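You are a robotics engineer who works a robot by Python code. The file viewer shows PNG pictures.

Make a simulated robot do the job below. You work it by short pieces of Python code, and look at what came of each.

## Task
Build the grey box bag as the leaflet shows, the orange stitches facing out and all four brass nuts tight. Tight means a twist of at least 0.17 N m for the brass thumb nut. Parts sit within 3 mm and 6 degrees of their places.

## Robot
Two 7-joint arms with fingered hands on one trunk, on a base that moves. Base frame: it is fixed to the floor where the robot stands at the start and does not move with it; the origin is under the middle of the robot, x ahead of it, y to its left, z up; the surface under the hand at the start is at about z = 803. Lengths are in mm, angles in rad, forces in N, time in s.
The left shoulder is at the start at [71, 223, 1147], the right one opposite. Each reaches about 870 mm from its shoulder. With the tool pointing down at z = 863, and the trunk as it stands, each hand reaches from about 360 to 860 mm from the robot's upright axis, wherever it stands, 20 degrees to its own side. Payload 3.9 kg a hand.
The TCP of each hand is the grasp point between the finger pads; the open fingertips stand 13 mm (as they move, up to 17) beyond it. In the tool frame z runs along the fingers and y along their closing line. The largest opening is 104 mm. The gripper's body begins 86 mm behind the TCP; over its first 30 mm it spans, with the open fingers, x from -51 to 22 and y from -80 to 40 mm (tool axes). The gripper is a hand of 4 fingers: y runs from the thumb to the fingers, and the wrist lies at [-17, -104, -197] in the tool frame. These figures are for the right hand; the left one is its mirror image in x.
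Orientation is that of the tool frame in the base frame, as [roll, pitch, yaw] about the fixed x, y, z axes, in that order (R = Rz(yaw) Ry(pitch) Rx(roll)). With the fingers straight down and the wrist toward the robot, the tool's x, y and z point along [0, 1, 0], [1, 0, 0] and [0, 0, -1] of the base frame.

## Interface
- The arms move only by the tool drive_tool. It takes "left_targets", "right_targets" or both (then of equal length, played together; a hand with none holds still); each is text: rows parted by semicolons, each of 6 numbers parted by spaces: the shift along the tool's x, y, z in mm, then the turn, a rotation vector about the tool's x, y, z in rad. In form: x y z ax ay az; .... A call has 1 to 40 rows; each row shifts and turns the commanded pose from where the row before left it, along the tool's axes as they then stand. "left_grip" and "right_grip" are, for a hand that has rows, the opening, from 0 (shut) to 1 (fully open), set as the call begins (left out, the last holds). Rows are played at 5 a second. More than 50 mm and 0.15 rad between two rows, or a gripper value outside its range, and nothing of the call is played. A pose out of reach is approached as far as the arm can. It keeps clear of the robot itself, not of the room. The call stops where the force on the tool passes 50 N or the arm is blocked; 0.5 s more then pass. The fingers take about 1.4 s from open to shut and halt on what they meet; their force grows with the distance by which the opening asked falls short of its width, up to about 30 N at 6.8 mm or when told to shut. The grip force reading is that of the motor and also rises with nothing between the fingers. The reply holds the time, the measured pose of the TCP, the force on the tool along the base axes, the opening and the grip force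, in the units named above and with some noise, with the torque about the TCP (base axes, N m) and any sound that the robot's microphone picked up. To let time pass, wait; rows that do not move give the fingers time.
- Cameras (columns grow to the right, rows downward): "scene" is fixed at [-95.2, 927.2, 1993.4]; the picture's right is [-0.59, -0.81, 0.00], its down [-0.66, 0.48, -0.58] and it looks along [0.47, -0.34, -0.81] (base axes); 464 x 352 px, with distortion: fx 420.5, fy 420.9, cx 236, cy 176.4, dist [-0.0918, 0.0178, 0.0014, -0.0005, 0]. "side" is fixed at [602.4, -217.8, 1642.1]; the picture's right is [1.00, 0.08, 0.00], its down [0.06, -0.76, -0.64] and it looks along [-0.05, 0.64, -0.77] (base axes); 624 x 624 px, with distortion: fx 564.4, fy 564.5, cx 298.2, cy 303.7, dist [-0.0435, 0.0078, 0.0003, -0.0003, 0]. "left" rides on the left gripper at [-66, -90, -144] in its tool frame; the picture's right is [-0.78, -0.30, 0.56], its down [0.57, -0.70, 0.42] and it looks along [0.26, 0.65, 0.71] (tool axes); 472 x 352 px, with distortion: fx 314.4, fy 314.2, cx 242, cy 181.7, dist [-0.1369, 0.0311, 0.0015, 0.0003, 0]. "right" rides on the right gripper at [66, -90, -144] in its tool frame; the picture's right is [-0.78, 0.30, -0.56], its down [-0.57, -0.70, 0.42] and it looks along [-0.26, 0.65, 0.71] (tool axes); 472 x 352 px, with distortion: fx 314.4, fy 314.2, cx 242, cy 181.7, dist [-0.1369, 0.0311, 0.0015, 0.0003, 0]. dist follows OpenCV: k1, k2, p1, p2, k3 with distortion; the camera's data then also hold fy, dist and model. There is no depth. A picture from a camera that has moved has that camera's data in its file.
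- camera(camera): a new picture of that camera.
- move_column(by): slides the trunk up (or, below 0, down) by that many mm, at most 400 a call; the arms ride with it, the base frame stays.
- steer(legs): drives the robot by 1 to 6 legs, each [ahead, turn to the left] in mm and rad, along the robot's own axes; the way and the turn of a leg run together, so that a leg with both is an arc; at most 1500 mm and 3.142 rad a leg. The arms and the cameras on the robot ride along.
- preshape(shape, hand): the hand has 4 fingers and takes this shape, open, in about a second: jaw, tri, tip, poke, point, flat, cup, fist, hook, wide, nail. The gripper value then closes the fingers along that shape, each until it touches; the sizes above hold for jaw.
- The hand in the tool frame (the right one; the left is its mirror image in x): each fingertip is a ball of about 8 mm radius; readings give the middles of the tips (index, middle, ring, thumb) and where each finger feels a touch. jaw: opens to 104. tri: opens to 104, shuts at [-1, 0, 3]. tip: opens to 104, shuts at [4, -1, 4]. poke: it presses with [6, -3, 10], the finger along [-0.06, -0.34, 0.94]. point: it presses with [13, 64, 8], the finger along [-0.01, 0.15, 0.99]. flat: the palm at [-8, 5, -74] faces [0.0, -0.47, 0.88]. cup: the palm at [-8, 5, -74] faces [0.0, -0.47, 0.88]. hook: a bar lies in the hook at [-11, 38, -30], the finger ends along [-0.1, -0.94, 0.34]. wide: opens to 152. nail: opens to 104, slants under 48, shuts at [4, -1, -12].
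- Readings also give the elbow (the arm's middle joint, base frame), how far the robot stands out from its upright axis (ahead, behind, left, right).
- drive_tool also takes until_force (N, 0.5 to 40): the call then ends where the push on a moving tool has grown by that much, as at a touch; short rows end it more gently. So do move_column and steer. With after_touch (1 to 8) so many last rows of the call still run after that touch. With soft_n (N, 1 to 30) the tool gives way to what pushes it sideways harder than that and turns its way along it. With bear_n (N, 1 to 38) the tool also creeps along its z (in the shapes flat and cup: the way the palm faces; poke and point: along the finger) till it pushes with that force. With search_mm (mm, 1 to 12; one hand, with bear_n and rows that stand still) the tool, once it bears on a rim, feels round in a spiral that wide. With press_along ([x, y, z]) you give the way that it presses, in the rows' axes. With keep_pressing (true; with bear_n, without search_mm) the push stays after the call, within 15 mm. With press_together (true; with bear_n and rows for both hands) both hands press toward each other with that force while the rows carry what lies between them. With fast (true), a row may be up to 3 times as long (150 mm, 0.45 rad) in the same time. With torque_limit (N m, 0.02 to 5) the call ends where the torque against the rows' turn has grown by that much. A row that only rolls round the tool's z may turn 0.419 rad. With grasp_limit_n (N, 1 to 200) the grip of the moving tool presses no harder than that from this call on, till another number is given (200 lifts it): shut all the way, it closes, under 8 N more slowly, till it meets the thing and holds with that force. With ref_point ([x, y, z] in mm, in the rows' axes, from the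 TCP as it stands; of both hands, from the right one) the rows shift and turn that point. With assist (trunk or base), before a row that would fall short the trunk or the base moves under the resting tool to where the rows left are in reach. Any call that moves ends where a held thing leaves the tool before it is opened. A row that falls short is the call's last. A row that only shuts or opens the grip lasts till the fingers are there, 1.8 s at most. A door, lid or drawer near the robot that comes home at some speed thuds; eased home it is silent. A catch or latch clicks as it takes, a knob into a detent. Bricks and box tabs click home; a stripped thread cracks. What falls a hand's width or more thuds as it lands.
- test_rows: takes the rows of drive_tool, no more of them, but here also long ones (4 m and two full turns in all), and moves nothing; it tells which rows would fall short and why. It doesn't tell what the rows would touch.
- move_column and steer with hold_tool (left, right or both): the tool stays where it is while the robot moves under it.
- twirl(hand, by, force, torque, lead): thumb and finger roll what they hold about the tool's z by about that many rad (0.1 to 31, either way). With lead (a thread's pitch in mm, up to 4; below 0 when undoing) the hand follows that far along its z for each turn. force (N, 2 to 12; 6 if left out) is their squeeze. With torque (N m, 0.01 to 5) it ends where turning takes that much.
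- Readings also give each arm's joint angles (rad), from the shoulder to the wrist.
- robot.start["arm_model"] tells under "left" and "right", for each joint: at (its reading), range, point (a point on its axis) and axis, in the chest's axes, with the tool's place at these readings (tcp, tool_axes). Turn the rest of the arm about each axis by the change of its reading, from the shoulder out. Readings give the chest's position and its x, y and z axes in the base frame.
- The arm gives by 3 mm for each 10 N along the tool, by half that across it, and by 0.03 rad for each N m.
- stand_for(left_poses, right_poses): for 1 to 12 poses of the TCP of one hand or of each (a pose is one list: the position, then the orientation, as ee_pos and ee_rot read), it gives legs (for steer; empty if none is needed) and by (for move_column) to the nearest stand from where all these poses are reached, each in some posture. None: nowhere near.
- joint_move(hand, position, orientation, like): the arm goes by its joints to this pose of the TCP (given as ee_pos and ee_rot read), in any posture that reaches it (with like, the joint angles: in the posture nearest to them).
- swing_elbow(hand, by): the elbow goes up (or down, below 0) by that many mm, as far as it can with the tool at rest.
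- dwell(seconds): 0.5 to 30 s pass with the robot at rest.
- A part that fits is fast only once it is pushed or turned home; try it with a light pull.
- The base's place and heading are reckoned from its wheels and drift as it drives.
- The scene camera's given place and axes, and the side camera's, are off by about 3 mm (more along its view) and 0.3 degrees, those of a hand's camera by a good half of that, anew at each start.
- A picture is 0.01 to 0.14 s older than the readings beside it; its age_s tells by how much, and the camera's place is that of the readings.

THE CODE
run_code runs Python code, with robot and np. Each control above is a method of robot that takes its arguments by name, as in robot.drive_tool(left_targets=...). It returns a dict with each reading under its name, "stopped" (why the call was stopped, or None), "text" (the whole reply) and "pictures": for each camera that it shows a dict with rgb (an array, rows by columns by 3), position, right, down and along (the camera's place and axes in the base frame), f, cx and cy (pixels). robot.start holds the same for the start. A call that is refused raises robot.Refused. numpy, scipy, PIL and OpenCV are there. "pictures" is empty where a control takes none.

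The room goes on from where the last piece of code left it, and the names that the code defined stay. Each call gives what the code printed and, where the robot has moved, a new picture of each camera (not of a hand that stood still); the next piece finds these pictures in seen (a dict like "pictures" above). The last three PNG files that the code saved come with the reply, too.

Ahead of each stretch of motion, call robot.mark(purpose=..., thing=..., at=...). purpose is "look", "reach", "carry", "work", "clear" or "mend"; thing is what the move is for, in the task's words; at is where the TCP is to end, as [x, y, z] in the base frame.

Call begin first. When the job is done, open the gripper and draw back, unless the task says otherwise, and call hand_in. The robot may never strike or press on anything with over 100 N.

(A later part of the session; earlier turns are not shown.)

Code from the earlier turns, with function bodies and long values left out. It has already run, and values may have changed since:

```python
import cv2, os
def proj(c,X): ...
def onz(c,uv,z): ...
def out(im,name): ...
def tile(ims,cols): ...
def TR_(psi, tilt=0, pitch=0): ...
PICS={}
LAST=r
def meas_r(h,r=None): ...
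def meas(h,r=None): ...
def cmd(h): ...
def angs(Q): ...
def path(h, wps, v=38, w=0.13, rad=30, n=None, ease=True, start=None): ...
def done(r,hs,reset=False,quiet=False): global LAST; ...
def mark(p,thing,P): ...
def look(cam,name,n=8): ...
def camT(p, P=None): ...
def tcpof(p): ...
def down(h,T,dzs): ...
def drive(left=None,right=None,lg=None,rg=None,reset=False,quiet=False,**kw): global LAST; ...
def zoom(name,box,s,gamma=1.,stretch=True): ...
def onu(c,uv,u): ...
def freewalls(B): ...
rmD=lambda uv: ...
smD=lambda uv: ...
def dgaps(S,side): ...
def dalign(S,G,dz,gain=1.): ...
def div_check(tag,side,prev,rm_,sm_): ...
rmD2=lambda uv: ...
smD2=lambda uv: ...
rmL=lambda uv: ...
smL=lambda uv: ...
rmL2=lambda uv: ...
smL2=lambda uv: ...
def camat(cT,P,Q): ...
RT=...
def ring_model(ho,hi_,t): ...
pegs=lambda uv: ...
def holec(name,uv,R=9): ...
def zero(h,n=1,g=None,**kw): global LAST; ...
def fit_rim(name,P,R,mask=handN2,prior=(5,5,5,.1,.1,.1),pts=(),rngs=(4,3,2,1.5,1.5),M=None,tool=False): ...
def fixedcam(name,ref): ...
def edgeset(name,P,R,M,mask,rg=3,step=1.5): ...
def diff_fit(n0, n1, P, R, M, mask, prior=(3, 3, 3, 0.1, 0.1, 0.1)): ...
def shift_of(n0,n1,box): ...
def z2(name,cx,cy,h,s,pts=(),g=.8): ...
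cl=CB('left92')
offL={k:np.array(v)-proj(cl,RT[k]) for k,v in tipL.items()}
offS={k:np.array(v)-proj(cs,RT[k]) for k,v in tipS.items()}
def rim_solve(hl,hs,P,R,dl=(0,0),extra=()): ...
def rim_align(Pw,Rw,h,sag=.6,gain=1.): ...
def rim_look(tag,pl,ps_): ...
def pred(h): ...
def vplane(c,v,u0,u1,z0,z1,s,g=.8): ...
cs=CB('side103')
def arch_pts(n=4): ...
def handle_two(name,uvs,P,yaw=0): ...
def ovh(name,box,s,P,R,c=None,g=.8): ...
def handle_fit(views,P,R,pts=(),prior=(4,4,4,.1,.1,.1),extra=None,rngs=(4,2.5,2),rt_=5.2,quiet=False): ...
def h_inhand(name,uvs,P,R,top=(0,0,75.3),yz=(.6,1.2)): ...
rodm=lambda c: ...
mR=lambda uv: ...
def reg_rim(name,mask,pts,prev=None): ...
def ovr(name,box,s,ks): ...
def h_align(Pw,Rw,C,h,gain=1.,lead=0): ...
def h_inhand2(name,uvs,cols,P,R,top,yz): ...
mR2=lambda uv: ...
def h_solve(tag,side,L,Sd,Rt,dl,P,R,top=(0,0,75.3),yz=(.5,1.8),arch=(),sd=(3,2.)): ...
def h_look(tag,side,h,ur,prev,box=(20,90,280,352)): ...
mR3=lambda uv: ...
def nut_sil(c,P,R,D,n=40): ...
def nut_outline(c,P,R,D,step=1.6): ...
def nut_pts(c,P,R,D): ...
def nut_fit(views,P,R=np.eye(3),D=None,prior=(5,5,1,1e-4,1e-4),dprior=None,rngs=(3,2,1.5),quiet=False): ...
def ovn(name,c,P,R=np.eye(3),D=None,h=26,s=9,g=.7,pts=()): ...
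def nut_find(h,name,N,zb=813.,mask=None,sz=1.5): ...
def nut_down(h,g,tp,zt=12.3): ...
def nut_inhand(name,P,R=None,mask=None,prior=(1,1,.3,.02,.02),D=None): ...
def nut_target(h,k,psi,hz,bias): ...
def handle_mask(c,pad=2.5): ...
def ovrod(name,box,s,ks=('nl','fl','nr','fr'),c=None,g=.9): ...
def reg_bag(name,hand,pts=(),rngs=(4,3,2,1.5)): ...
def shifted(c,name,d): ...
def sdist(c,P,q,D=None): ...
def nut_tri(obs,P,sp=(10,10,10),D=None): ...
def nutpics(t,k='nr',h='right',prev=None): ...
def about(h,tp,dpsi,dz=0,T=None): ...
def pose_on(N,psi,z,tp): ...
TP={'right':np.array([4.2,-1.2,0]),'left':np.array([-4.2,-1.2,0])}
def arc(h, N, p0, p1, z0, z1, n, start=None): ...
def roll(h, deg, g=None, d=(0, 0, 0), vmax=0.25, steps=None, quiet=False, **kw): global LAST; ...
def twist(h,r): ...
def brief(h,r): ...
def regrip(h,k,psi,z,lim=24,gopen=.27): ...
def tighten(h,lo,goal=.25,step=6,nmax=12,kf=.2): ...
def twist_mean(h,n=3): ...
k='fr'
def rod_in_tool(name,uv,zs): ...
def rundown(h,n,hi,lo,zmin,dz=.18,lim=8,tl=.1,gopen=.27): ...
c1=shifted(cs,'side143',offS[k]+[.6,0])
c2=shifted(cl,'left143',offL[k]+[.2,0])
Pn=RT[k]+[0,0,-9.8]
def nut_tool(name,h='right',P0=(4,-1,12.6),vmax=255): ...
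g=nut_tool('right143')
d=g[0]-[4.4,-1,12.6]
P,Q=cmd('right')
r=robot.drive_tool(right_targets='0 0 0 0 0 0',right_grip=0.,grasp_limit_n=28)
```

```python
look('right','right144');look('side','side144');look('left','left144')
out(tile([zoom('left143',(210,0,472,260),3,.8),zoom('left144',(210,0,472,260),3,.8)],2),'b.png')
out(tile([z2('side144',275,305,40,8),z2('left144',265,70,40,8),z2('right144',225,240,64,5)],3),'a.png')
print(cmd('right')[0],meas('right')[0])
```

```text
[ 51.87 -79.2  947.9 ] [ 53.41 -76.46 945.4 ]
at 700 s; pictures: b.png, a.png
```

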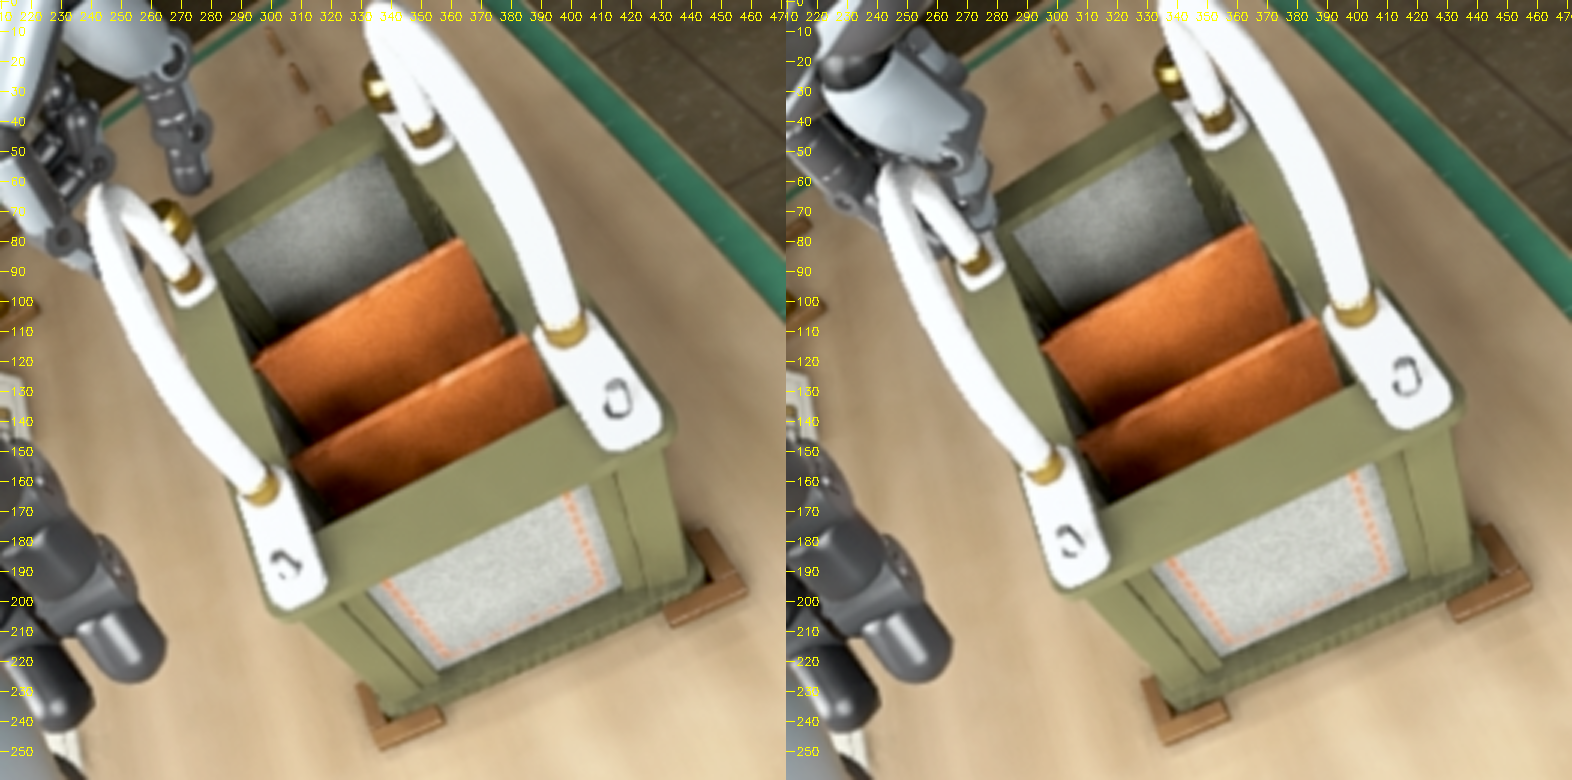

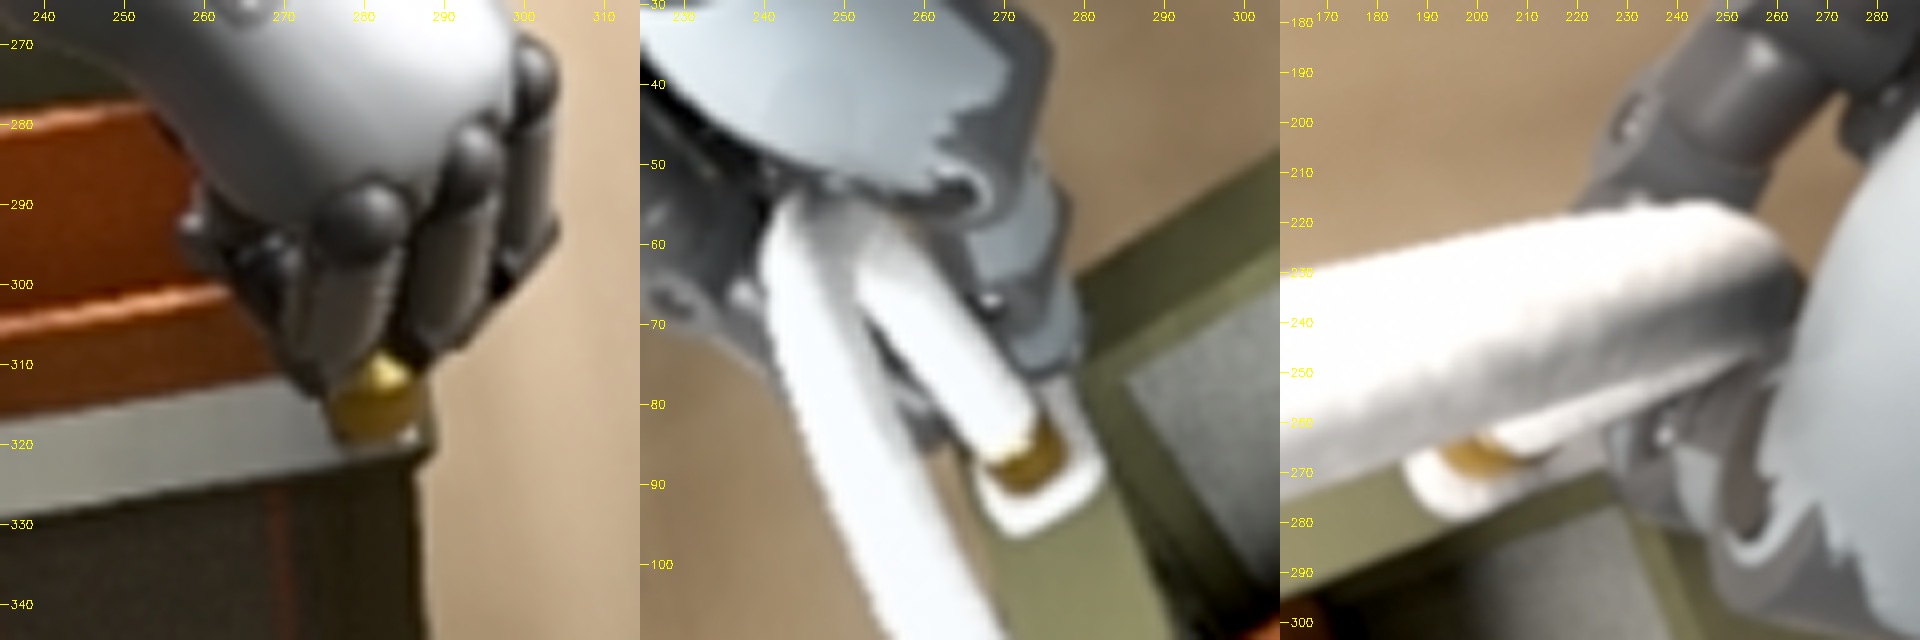

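```python
P,Q=cmd('right');Qn=TR_(5)
T=(np.array([55.,-86.,968.]),Qn)
mark('mend','brass nut',T[0])
ps=path('right',[(P+[0,-1.5,1],TR_(-36)),(P+[1,-6,5],TR_(-16)),T],v=12,w=.11,rad=4)
print([(p[0].round(1),angs(p[1])[0].round()) for p in ps])
r=drive(right=ps,rg=.27,grasp_limit_n=22)
look('right','right145');look('side','side145');look('left','left145')
out(tile([zoom('left143',(210,0,472,260),3,.8),zoom('left145',(210,0,472,260),3,.8)],2),'b.png')
out(tile([zoom('side137',(190,220,310,385),6,.7),zoom('side145',(190,220,310,385),6,.7)],2),'a.png')
```

```text
[(array([ 51.9, -79.5, 948.1]), np.float64(-46.0)), (array([ 51.9, -80. , 948.5]), np.float64(-41.0)), (array([ 51.9, -80.9, 949.1]), np.float64(-35.0)), (array([ 52.2, -82.2, 950.2]), np.float64(-29.0)), (array([ 52.5, -83.5, 951.4]), np.float64(-24.0)), (array([ 52.8, -84.8, 952.6]), np.float64(-18.0)), (array([ 53.3, -85.4, 955.9]), np.float64(-12.0)), (array([ 53.9, -85.6, 960.1]), np.float64(-6.0)), (array([ 54.4, -85.8, 964. ]), np.float64(-1.0)), (array([ 54.8, -85.9, 966.7]), np.float64(3.0)), (array([ 55., -86., 968.]), np.float64(5.0))]
R t 702.6 P [ 54.8 -88.7 968.9] ang [ 4.74 -0.06  0.15] dP [-0.2 -2.7  0.9] dR [-0.07  0.14 -0.26] F [-0.7 -0.   0.5] M [-0.01 -0.01  0.02] w 28.4 g 0.0 
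   q [0.291, 0.522, -1.033, 1.806, -0.066, -1.164, 1.122] elb [-270. -379. 1183.] tips [[9.2, 20.7, 4.0], [-10.9, -2.8, -46.2], [-29.9, -6.7, -53.8], [-0.1, -22.5, 3.5]]
   >> right joints allow a turn about the tool's z of: [1.396, -4.189]
at 703 s; pictures: scene, right, side, b.png, a.png
```

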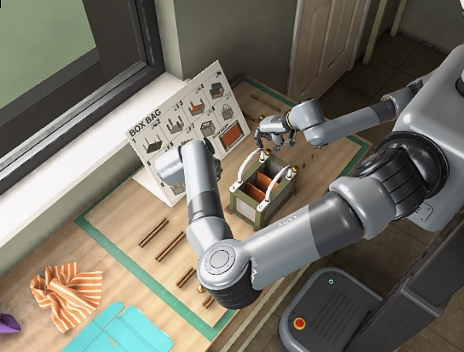

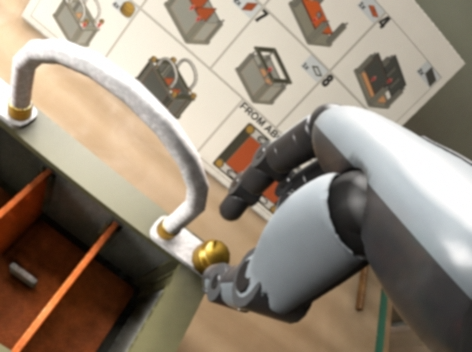

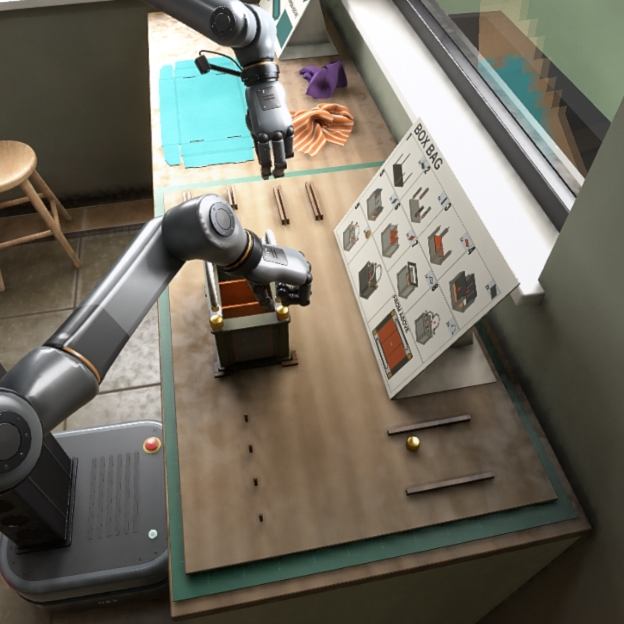

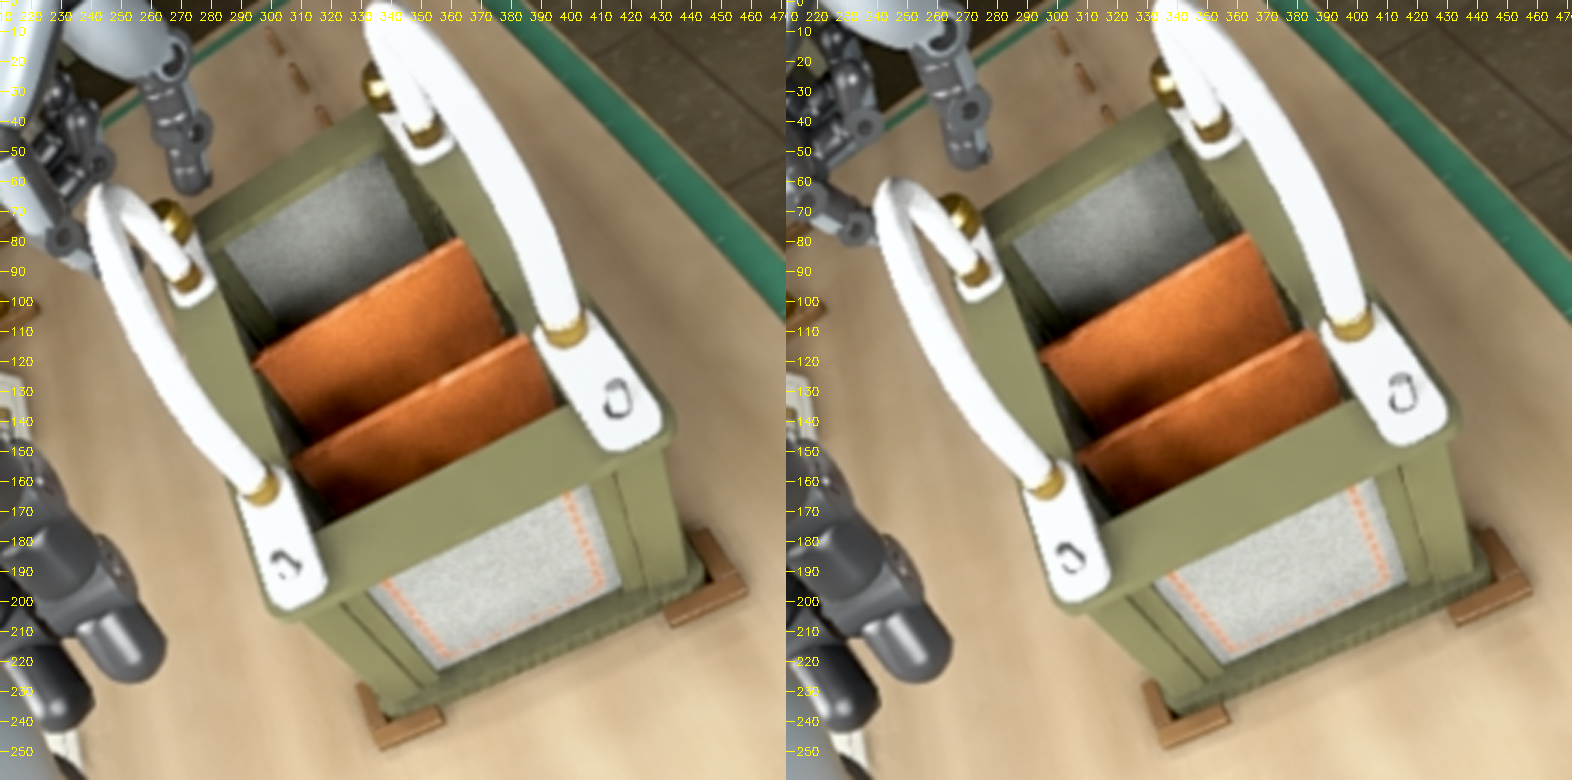

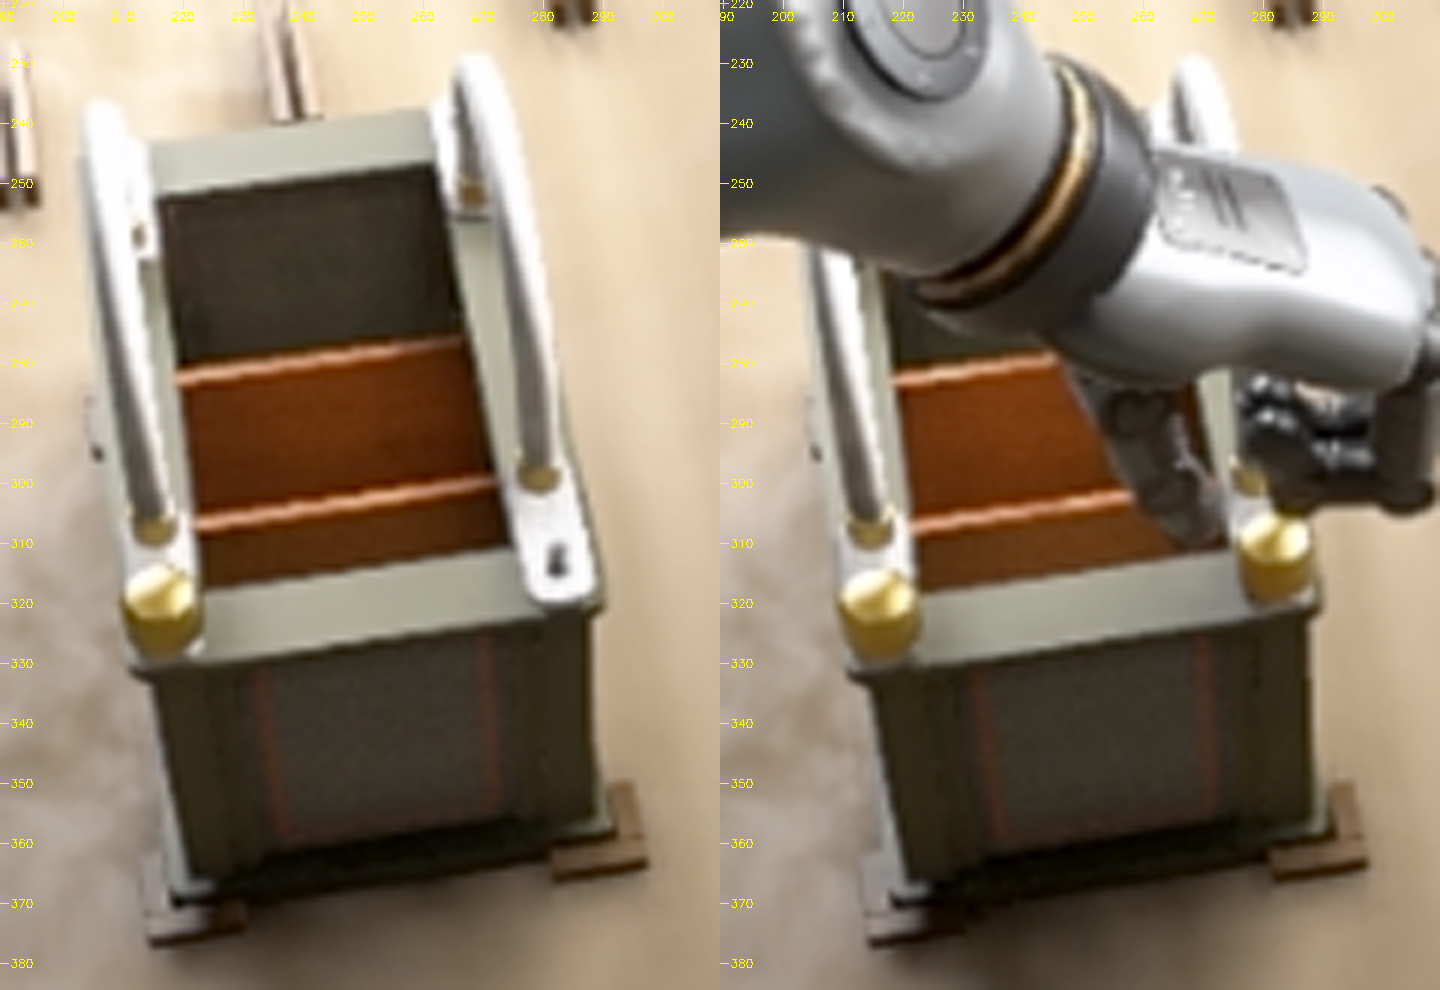

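```python
g=nut_tool('right145',P0=(2,-2,35.),vmax=262);Pt,Qt=tcpof(PICS['right145']);print(Pt+Qt@g[0])
r=robot.preshape(shape='tri',hand='right');done(r,['right'],quiet=True);print(r['right_fingertips'])
TPT={'right':np.array([-1.4,-.8,0]),'left':np.array([1.4,-.8,0])};TPP={h:v.copy() for h,v in TP.items()};TP['right']=TPT['right'].copy()
P,Q=cmd('right');Nc=P+Q@g[0];print('nut in cmd terms',Nc)
T=pose_on(Nc,15,P[2]-8,TP['right'])
r=drive(right=path('right',[T],v=4,n=5),rg=.30)
look('right','right146');g=nut_tool('right146',P0=(-1.4,-.8,27.),vmax=258)
out(ovn('right146',camT(PICS['right146']),*g,h=56,s=7),'a.png')
```

```text
nut [-0.22 -1.58 35.07] tilt [-0.  0.] D [10.45 10.    9.1  14.7 ] med [np.float64(0.17)] sd [0.23 0.35 0.49 0.06 0.06]
[ 53.33 -88.69 931.82]
[[12.1, 58.8, 2.6], [-11.4, 53.1, 3.3], [-29.9, -6.7, -53.8], [-0.3, -59.1, 1.0]]
nut in cmd terms [ 53.44 -86.36 932.93]
R t 705.1 P [ 53.  -87.8 959. ] ang [14.89 -0.06 -0.21] dP [-0.9 -3.  -1. ] dR [-0.   -0.21 -0.12] F [0.4 0.4 0.3] M [ 0.    0.   -0.02] w 30.9 g 0.2 
   q [0.319, 0.593, -1.07, 1.812, 0.016, -1.025, 1.009] elb [-261. -398. 1195.] tips [[8.5, 21.7, 4.1], [-10.7, 23.0, 4.7], [-29.9, -6.7, -53.8], [0.1, -22.0, 1.7]]
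   >> right joints allow a turn about the tool's z of: [1.571, -4.014]
nut [-1.36 -0.34 27.1 ] tilt [-0. -0.] D [10.45 10.    9.1  14.7 ] med [np.float64(0.26)] sd [0.24 0.39 0.49 0.06 0.06]
at 705 s; pictures: scene, right, side, a.png
```

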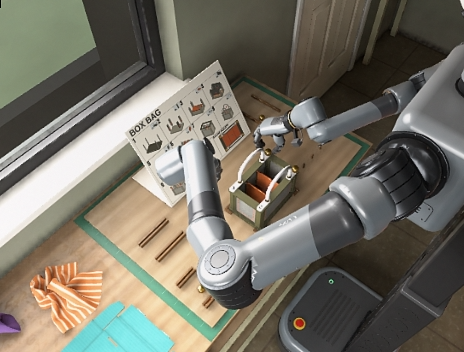

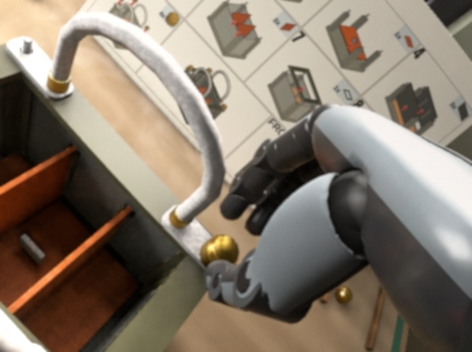

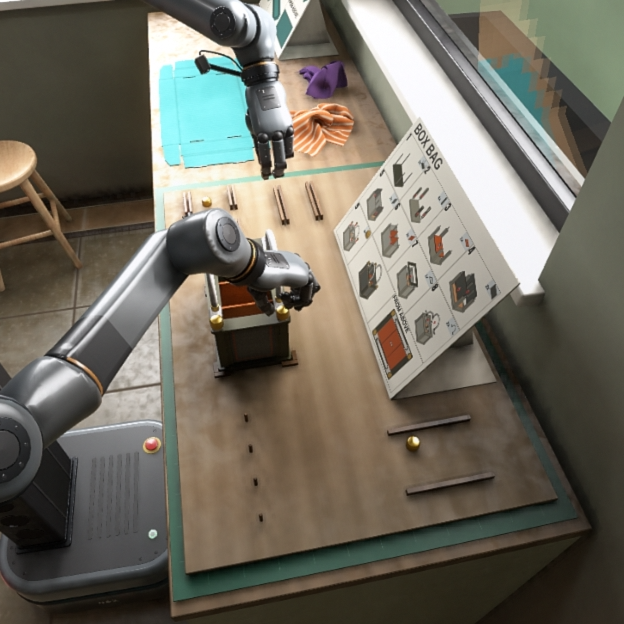

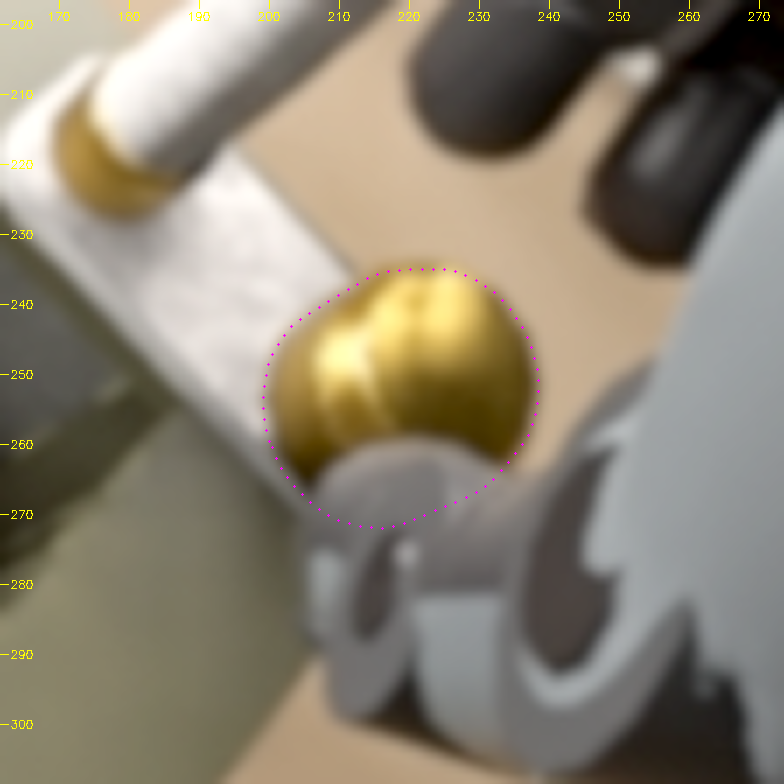

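```python
TPT={'right':np.array([-1.2,1.,0]),'left':np.array([1.2,1.,0])};TP['right']=TPT['right'].copy()
P,Q=cmd('right');T=(P+Q@[.1,-1.6,0]-[0,0,12.7],Q);mark('mend','brass nut',T[0])
r=drive(right=[(P+Q@[.1,-1.3,3],Q)]+down('right',T,[-6,-3,-1,0]),until_force=2,quiet=True);brief('right',r)
assert not r['stopped']
mark('work','brass nut',T[0])
r=robot.drive_tool(right_targets='0 0 0 0 0 0',right_grip=0.,grasp_limit_n=22);done(r,['right'],quiet=True);brief('right',r);print(r['right_fingertips'])
def tighten(h,lo,goal=.25,step=4,nmax=12):
    ax=lambda r:(lambda P,Q:P+Q@TP[h])(*meas(h,r));a0=ax(LAST)
    for i in range(nmax):
        psi=angs(cmd(h)[1])[0];psi=lo+((psi-lo+180)%360-180)
        if psi-step<lo or psi>lo+150:return 'range'
        r=roll(h,step,steps=[np.radians(step)]);t=twist(h,r)
        if r['stopped']:return 'stop'
        if t>=goal:return 'tight'
        if np.linalg.norm(r[h+'_contact_force'])>6.5:return 'force'
        if np.linalg.norm((ax(r)-a0)[:2])>4.5:return 'drift'
    return 'more'
print(tighten('right',-45,step=5,nmax=7));print(LAST['right_fingertips'])
look('right','right147');look('side','side147');look('left','left147')
out(tile([zoom('left145',(210,0,472,260),3,.8),zoom('left147',(210,0,472,260),3,.8)],2),'b.png')
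out(z2('right147',225,240,56,7),'a.png')
```

```text
706.6 axis [ 53.3 -87.6 946.2] ang [14.9 -0.1 -0.2] F [ 0.4  0.8 -0.4] Mz 0.04 twist 0.04 w 30.9 g 0.2 tips [8.2, 23.0, 4.2] [-0.5, -23.8, 3.0] None  []
708.6 axis [ 54.  -88.1 944.6] ang [14.9 -0.1 -0.3] F [-1.2 -0.2 -0.1] Mz -0.06 twist -0.06 w 12.9 g 18.1 tips [8.1, 14.8, 4.1] [-0.4, -14.8, 3.1] [[5.7, 9.8, 3.9], [-7.4, 10.0, 2.6], None, [-0.3, -8.3, 0.2]]  []
[[8.1, 14.8, 4.1], [-11.4, 14.5, 2.3], [-29.8, -6.5, -61.7], [-0.4, -14.8, 3.1]]
709.3 axis [ 53.8 -87.9 944.4] ang [10.2 -0.2 -0.4] F [-0.9  1.7  0.1] Mz 0.03 twist 0.03 w 13.3 g 20.8 tips [7.8, 13.1, 3.1] [0.4, -13.7, 2.9] [[5.1, 9.2, 1.9], [-8.6, 10.9, 2.9], None, [-1.3, -9.2, 1.0]]  []
710.0 axis [ 54.  -88.  945.2] ang [ 4.9 -0.1 -0.3] F [-2.2  1.  -2.3] Mz 0.07 twist 0.07 w 12.6 g 22.2 tips [8.1, 13.4, 3.7] [-1.3, -14.0, 1.9] [[4.6, 9.7, 2.8], [-6.6, 11.0, 2.8], None, [-1.0, -9.5, 0.8]]  []
711.4 axis [ 52.8 -87.7 945.2] ang [ 0.2 -0.1 -0.5] F [-0.1  0.2 -0.1] Mz 0.10 twist 0.10 w 13.3 g 21.6 tips [8.5, 11.9, 3.1] [-1.8, -14.6, 1.6] [[4.4, 10.2, 2.2], [-8.2, 11.0, 2.9], None, [-2.1, -7.8, 0.7]]  []
712.1 axis [ 52.3 -87.6 945.2] ang [-4.6  0.  -0. ] F [-0.9 -0.3 -0.8] Mz 0.16 twist 0.16 w 13.4 g 22.5 tips [8.5, 11.9, 3.1] [0.6, -13.7, 2.1] [[5.4, 9.9, 2.2], [-7.5, 10.9, 3.5], None, [-0.8, -8.9, 0.4]]  []
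712.7 axis [ 53.3 -87.3 944.8] ang [-9.8 -0.1 -0.1] F [ 0.   1.6 -2.1] Mz 0.13 twist 0.13 w 13.4 g 22.1 tips [8.5, 11.9, 3.1] [0.6, -13.7, 2.1] [[4.5, 9.3, 2.4], [-7.6, 11.3, 3.3], None, [-1.2, -8.3, 1.2]]  []
713.4 axis [ 53.5 -86.1 943.7] ang [-14.7  -0.1  -0.2] F [ 1.2  0.4 -0.8] Mz 0.17 twist 0.17 w 13.4 g 22.1 tips [8.5, 11.9, 3.1] [0.6, -13.7, 2.1] [[4.5, 10.2, 1.6], [-8.6, 10.9, 2.2], None, [-1.3, -7.7, 0.4]]  []
714.1 axis [ 53.6 -85.9 943.6] ang [-19.7   0.1  -0.1] F [-0.4  2.2 -1.5] Mz 0.20 twist 0.20 w 13.4 g 21.6 tips [8.5, 11.9, 3.1] [0.6, -13.7, 2.1] [[5.7, 9.8, 1.3], [-7.7, 10.9, 2.8], None, [-0.9, -8.4, 0.9]]  []
more
[[8.5, 11.9, 3.1], [-11.4, 14.5, 2.3], [-30.1, -4.3, -64.4], [0.6, -13.7, 2.1]]
at 714 s; pictures: scene, right, side, b.png, a.png
```

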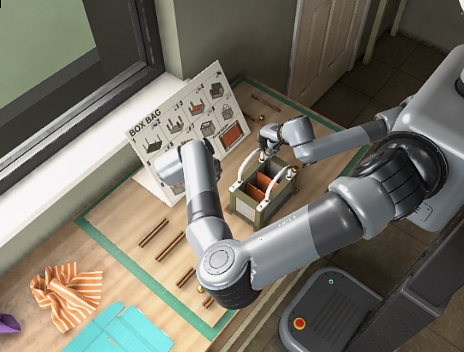

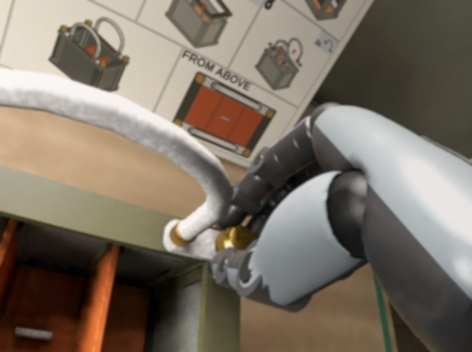

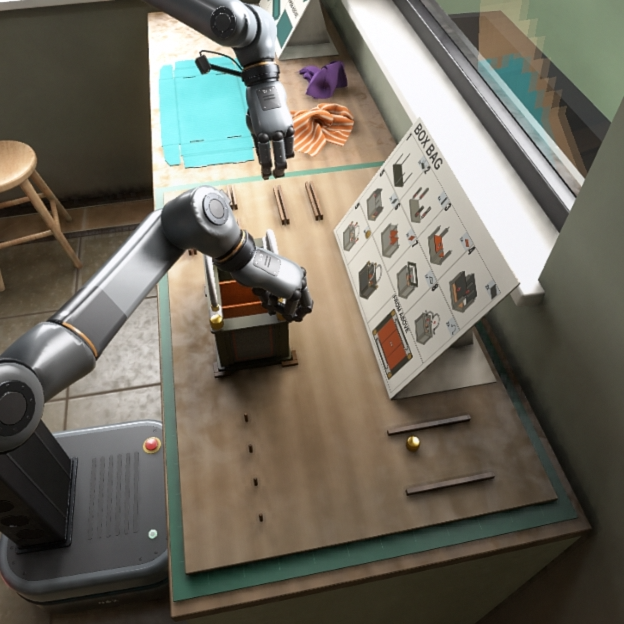

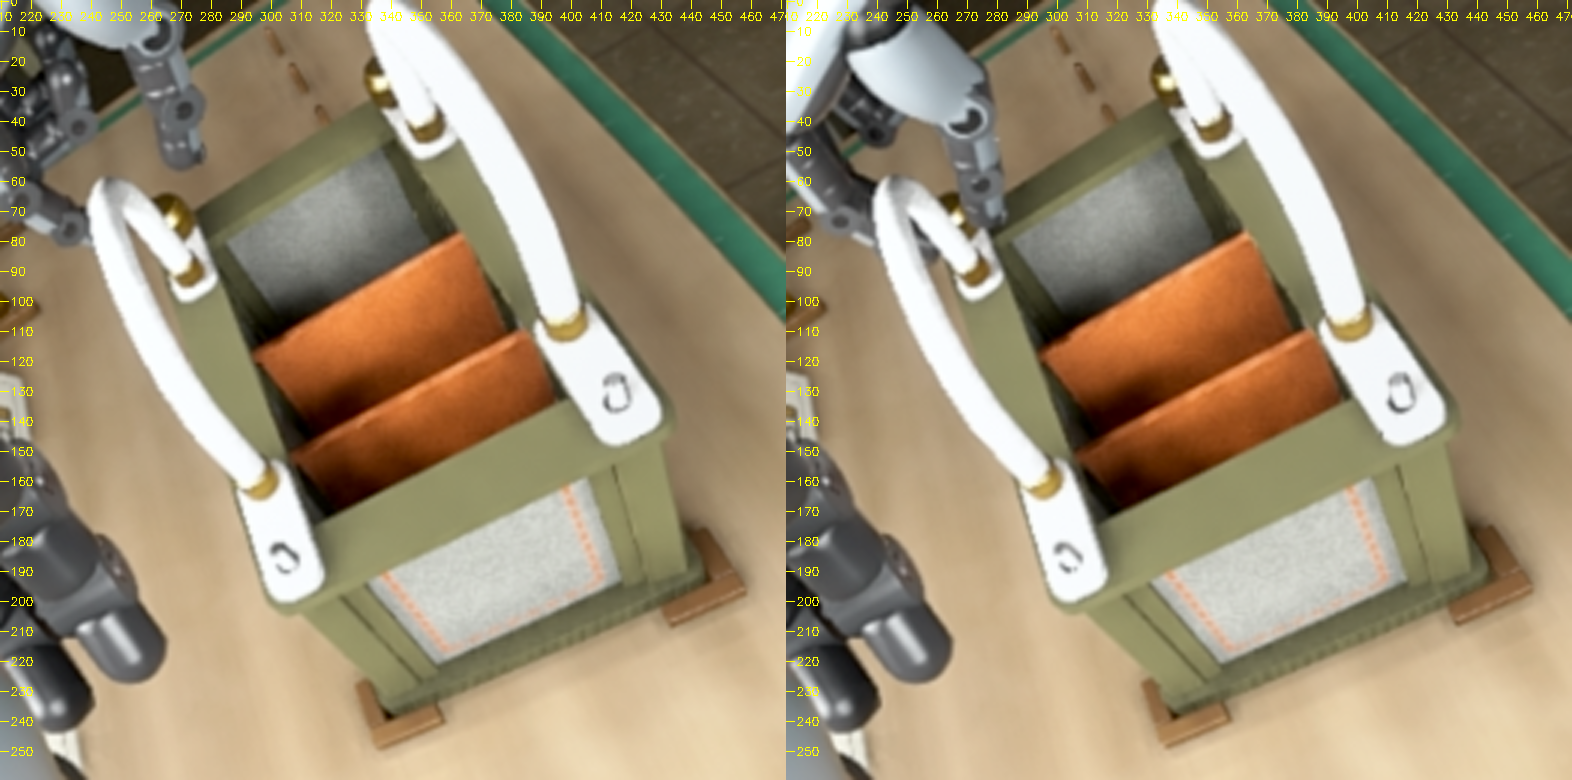

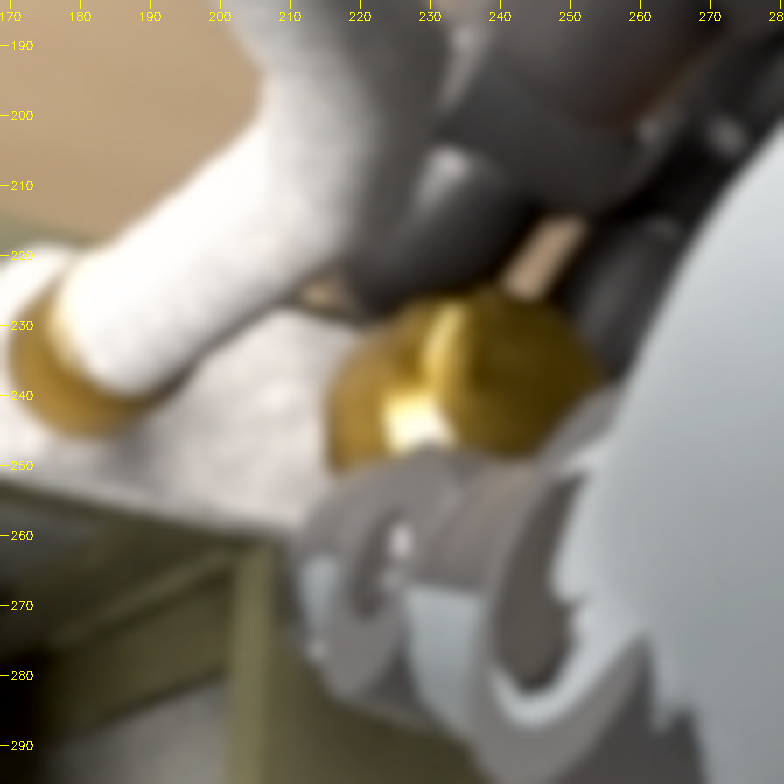

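```python
print(tighten('right',-46,goal=.26,step=5,nmax=5));twist_mean('right',2)
```

```text
715.3 axis [ 53.6 -86.1 943.9] ang [-24.7  -0.1  -0.1] F [-0.2  2.2 -2.1] Mz 0.17 twist 0.17 w 13.2 g 21.3 tips [8.5, 11.9, 3.1] [1.3, -13.7, 2.4] [[5.3, 9.7, 2.2], [-8.3, 11.1, 3.6], None, [0.8, -7.0, 2.7]]  []
715.9 axis [ 53.6 -86.2 944.2] ang [-29.7  -0.2   0.1] F [ 0.5  2.9 -2.6] Mz 0.19 twist 0.19 w 13.2 g 22.1 tips [8.5, 11.9, 3.1] [1.3, -13.7, 2.4] [[5.0, 9.7, 2.6], [-7.3, 11.3, 4.6], None, [0.9, -8.4, 2.4]]  []
716.6 axis [ 54.1 -85.7 945.2] ang [-34.9  -0.1   0.1] F [ 0.8  4.9 -1.8] Mz 0.21 twist 0.21 w 13.1 g 22.1 tips [8.5, 11.9, 3.1] [0.1, -14.3, 1.5] [[3.5, 10.3, 1.7], [-8.0, 11.1, 5.1], None, [0.0, -8.2, 1.3]]  []
717.1 axis [ 53.6 -85.8 944.9] ang [-39.8  -0.2   0.1] F [ 1.   2.4 -1.5] Mz 0.22 twist 0.22 w 13.1 g 22.3 tips [8.5, 11.9, 3.1] [0.1, -14.3, 1.5] [[4.2, 10.1, 2.3], [-8.3, 12.5, 5.5], None, [-0.7, -7.8, 1.5]]  []
717.7 axis [ 53.4 -85.1 946.3] ang [-44.8  -0.3  -0.1] F [-1.5  3.3 -2. ] Mz 0.26 twist 0.26 w 12.7 g 22.3 tips [8.3, 12.5, 2.9] [-0.9, -13.6, 1.5] [[4.3, 9.0, 2.0], [-9.2, 12.6, 4.2], None, [-0.9, -9.7, 3.7]]  []
tight
twist [0.23 0.22] mean 0.224 F [-0.38, 4.5, -1.38]
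at 719 s; pictures: scene, right, side
```

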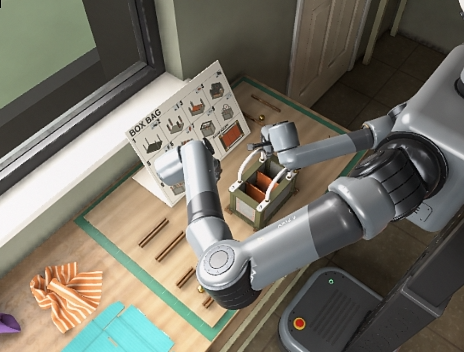

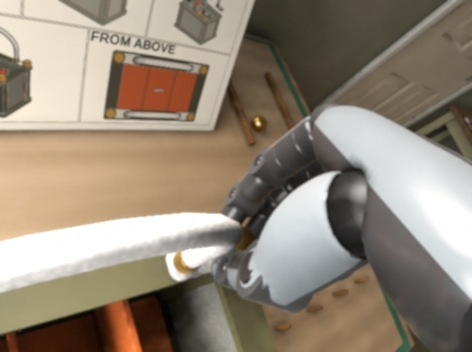

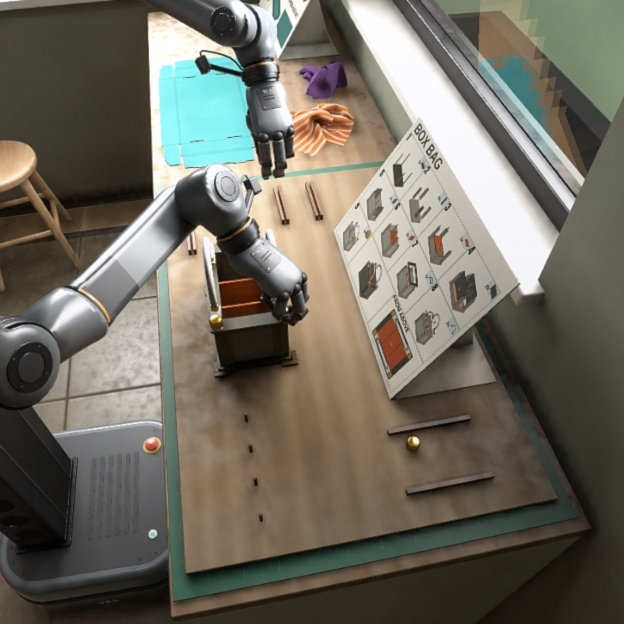

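```python
Q=meas('right')[1];d=np.array([0,.4,0])@Q
r=roll('right',8,d=d,steps=[np.radians(4)]*2);twist_mean('right',2)
```

```text
719.5 axis [ 53.7 -85.1 946.8] ang [-52.3  -0.1   0.2] F [ 1.2  3.1 -1.3] Mz 0.42 twist 0.42 w 11.8 g 21.4 tips [7.8, 11.1, 3.0] [-3.0, -15.2, 1.9] [[4.2, 8.9, 2.4], [-8.7, 10.8, 4.5], None, [-2.0, -12.3, 6.9]]  []
twist [0.44 0.5 ] mean 0.472 F [-1.48, 3.51, -0.63]
at 721 s; pictures: scene, right, side
```

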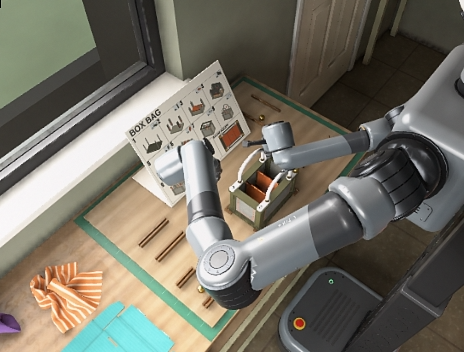

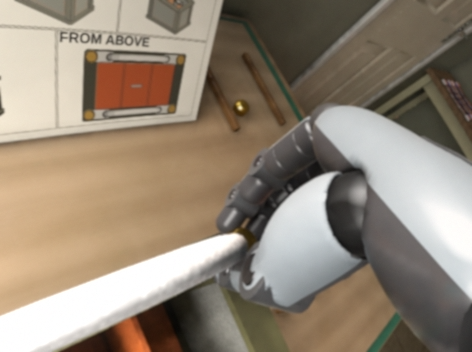

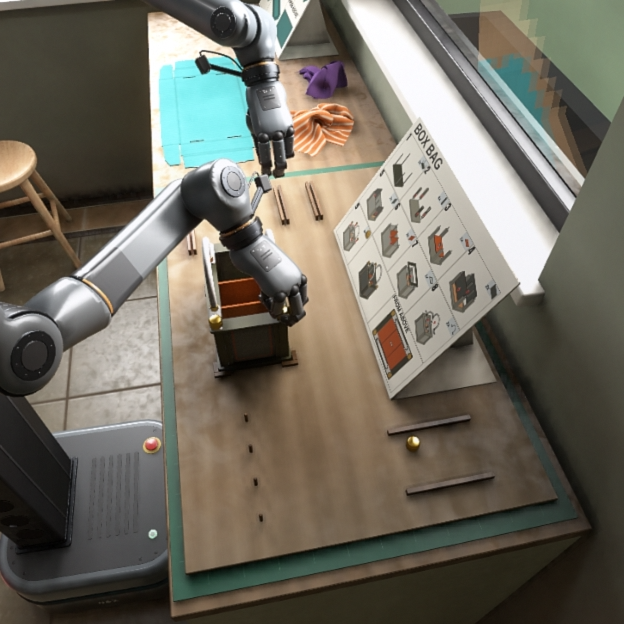

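```python
mark('mend','brass nut',cmd('right')[0])
r=roll('right',-70,g=.27,d=(0,0,-1.),vmax=.25)
look('right','right148');look('side','side148');look('left','left148')
g=nut_tool('right148',P0=(-1.2,1,13.5),vmax=252)
out(tile([zoom('left145',(210,0,472,260),3,.8),zoom('left148',(210,0,472,260),3,.8)],2),'b.png')
out(ovn('right148',camT(PICS['right148']),*g,h=56,s=7),'a.png');print(r['right_fingertips'])
```

```text
723.2 axis [ 53.2 -88.3 950.2] ang [16.7  0.   0. ] F [-0.2  0.5 -0.9] Mz 0.01 twist 0.01 w 30.2 g 0.0 tips [9.3, 21.7, 3.2] [-0.2, -23.3, 2.7] None  []
nut [-0.23 -0.97 13.64] tilt [-0.  0.] D [10.45 10.    9.1  14.7 ] med [np.float64(0.31)] sd [0.26 0.4  0.49 0.06 0.06]
[[9.3, 21.7, 3.2], [-11.6, 21.3, 4.1], [-30.7, -6.7, -54.8], [-0.2, -23.3, 2.7]]
at 723 s; pictures: scene, right, side, b.png, a.png
```

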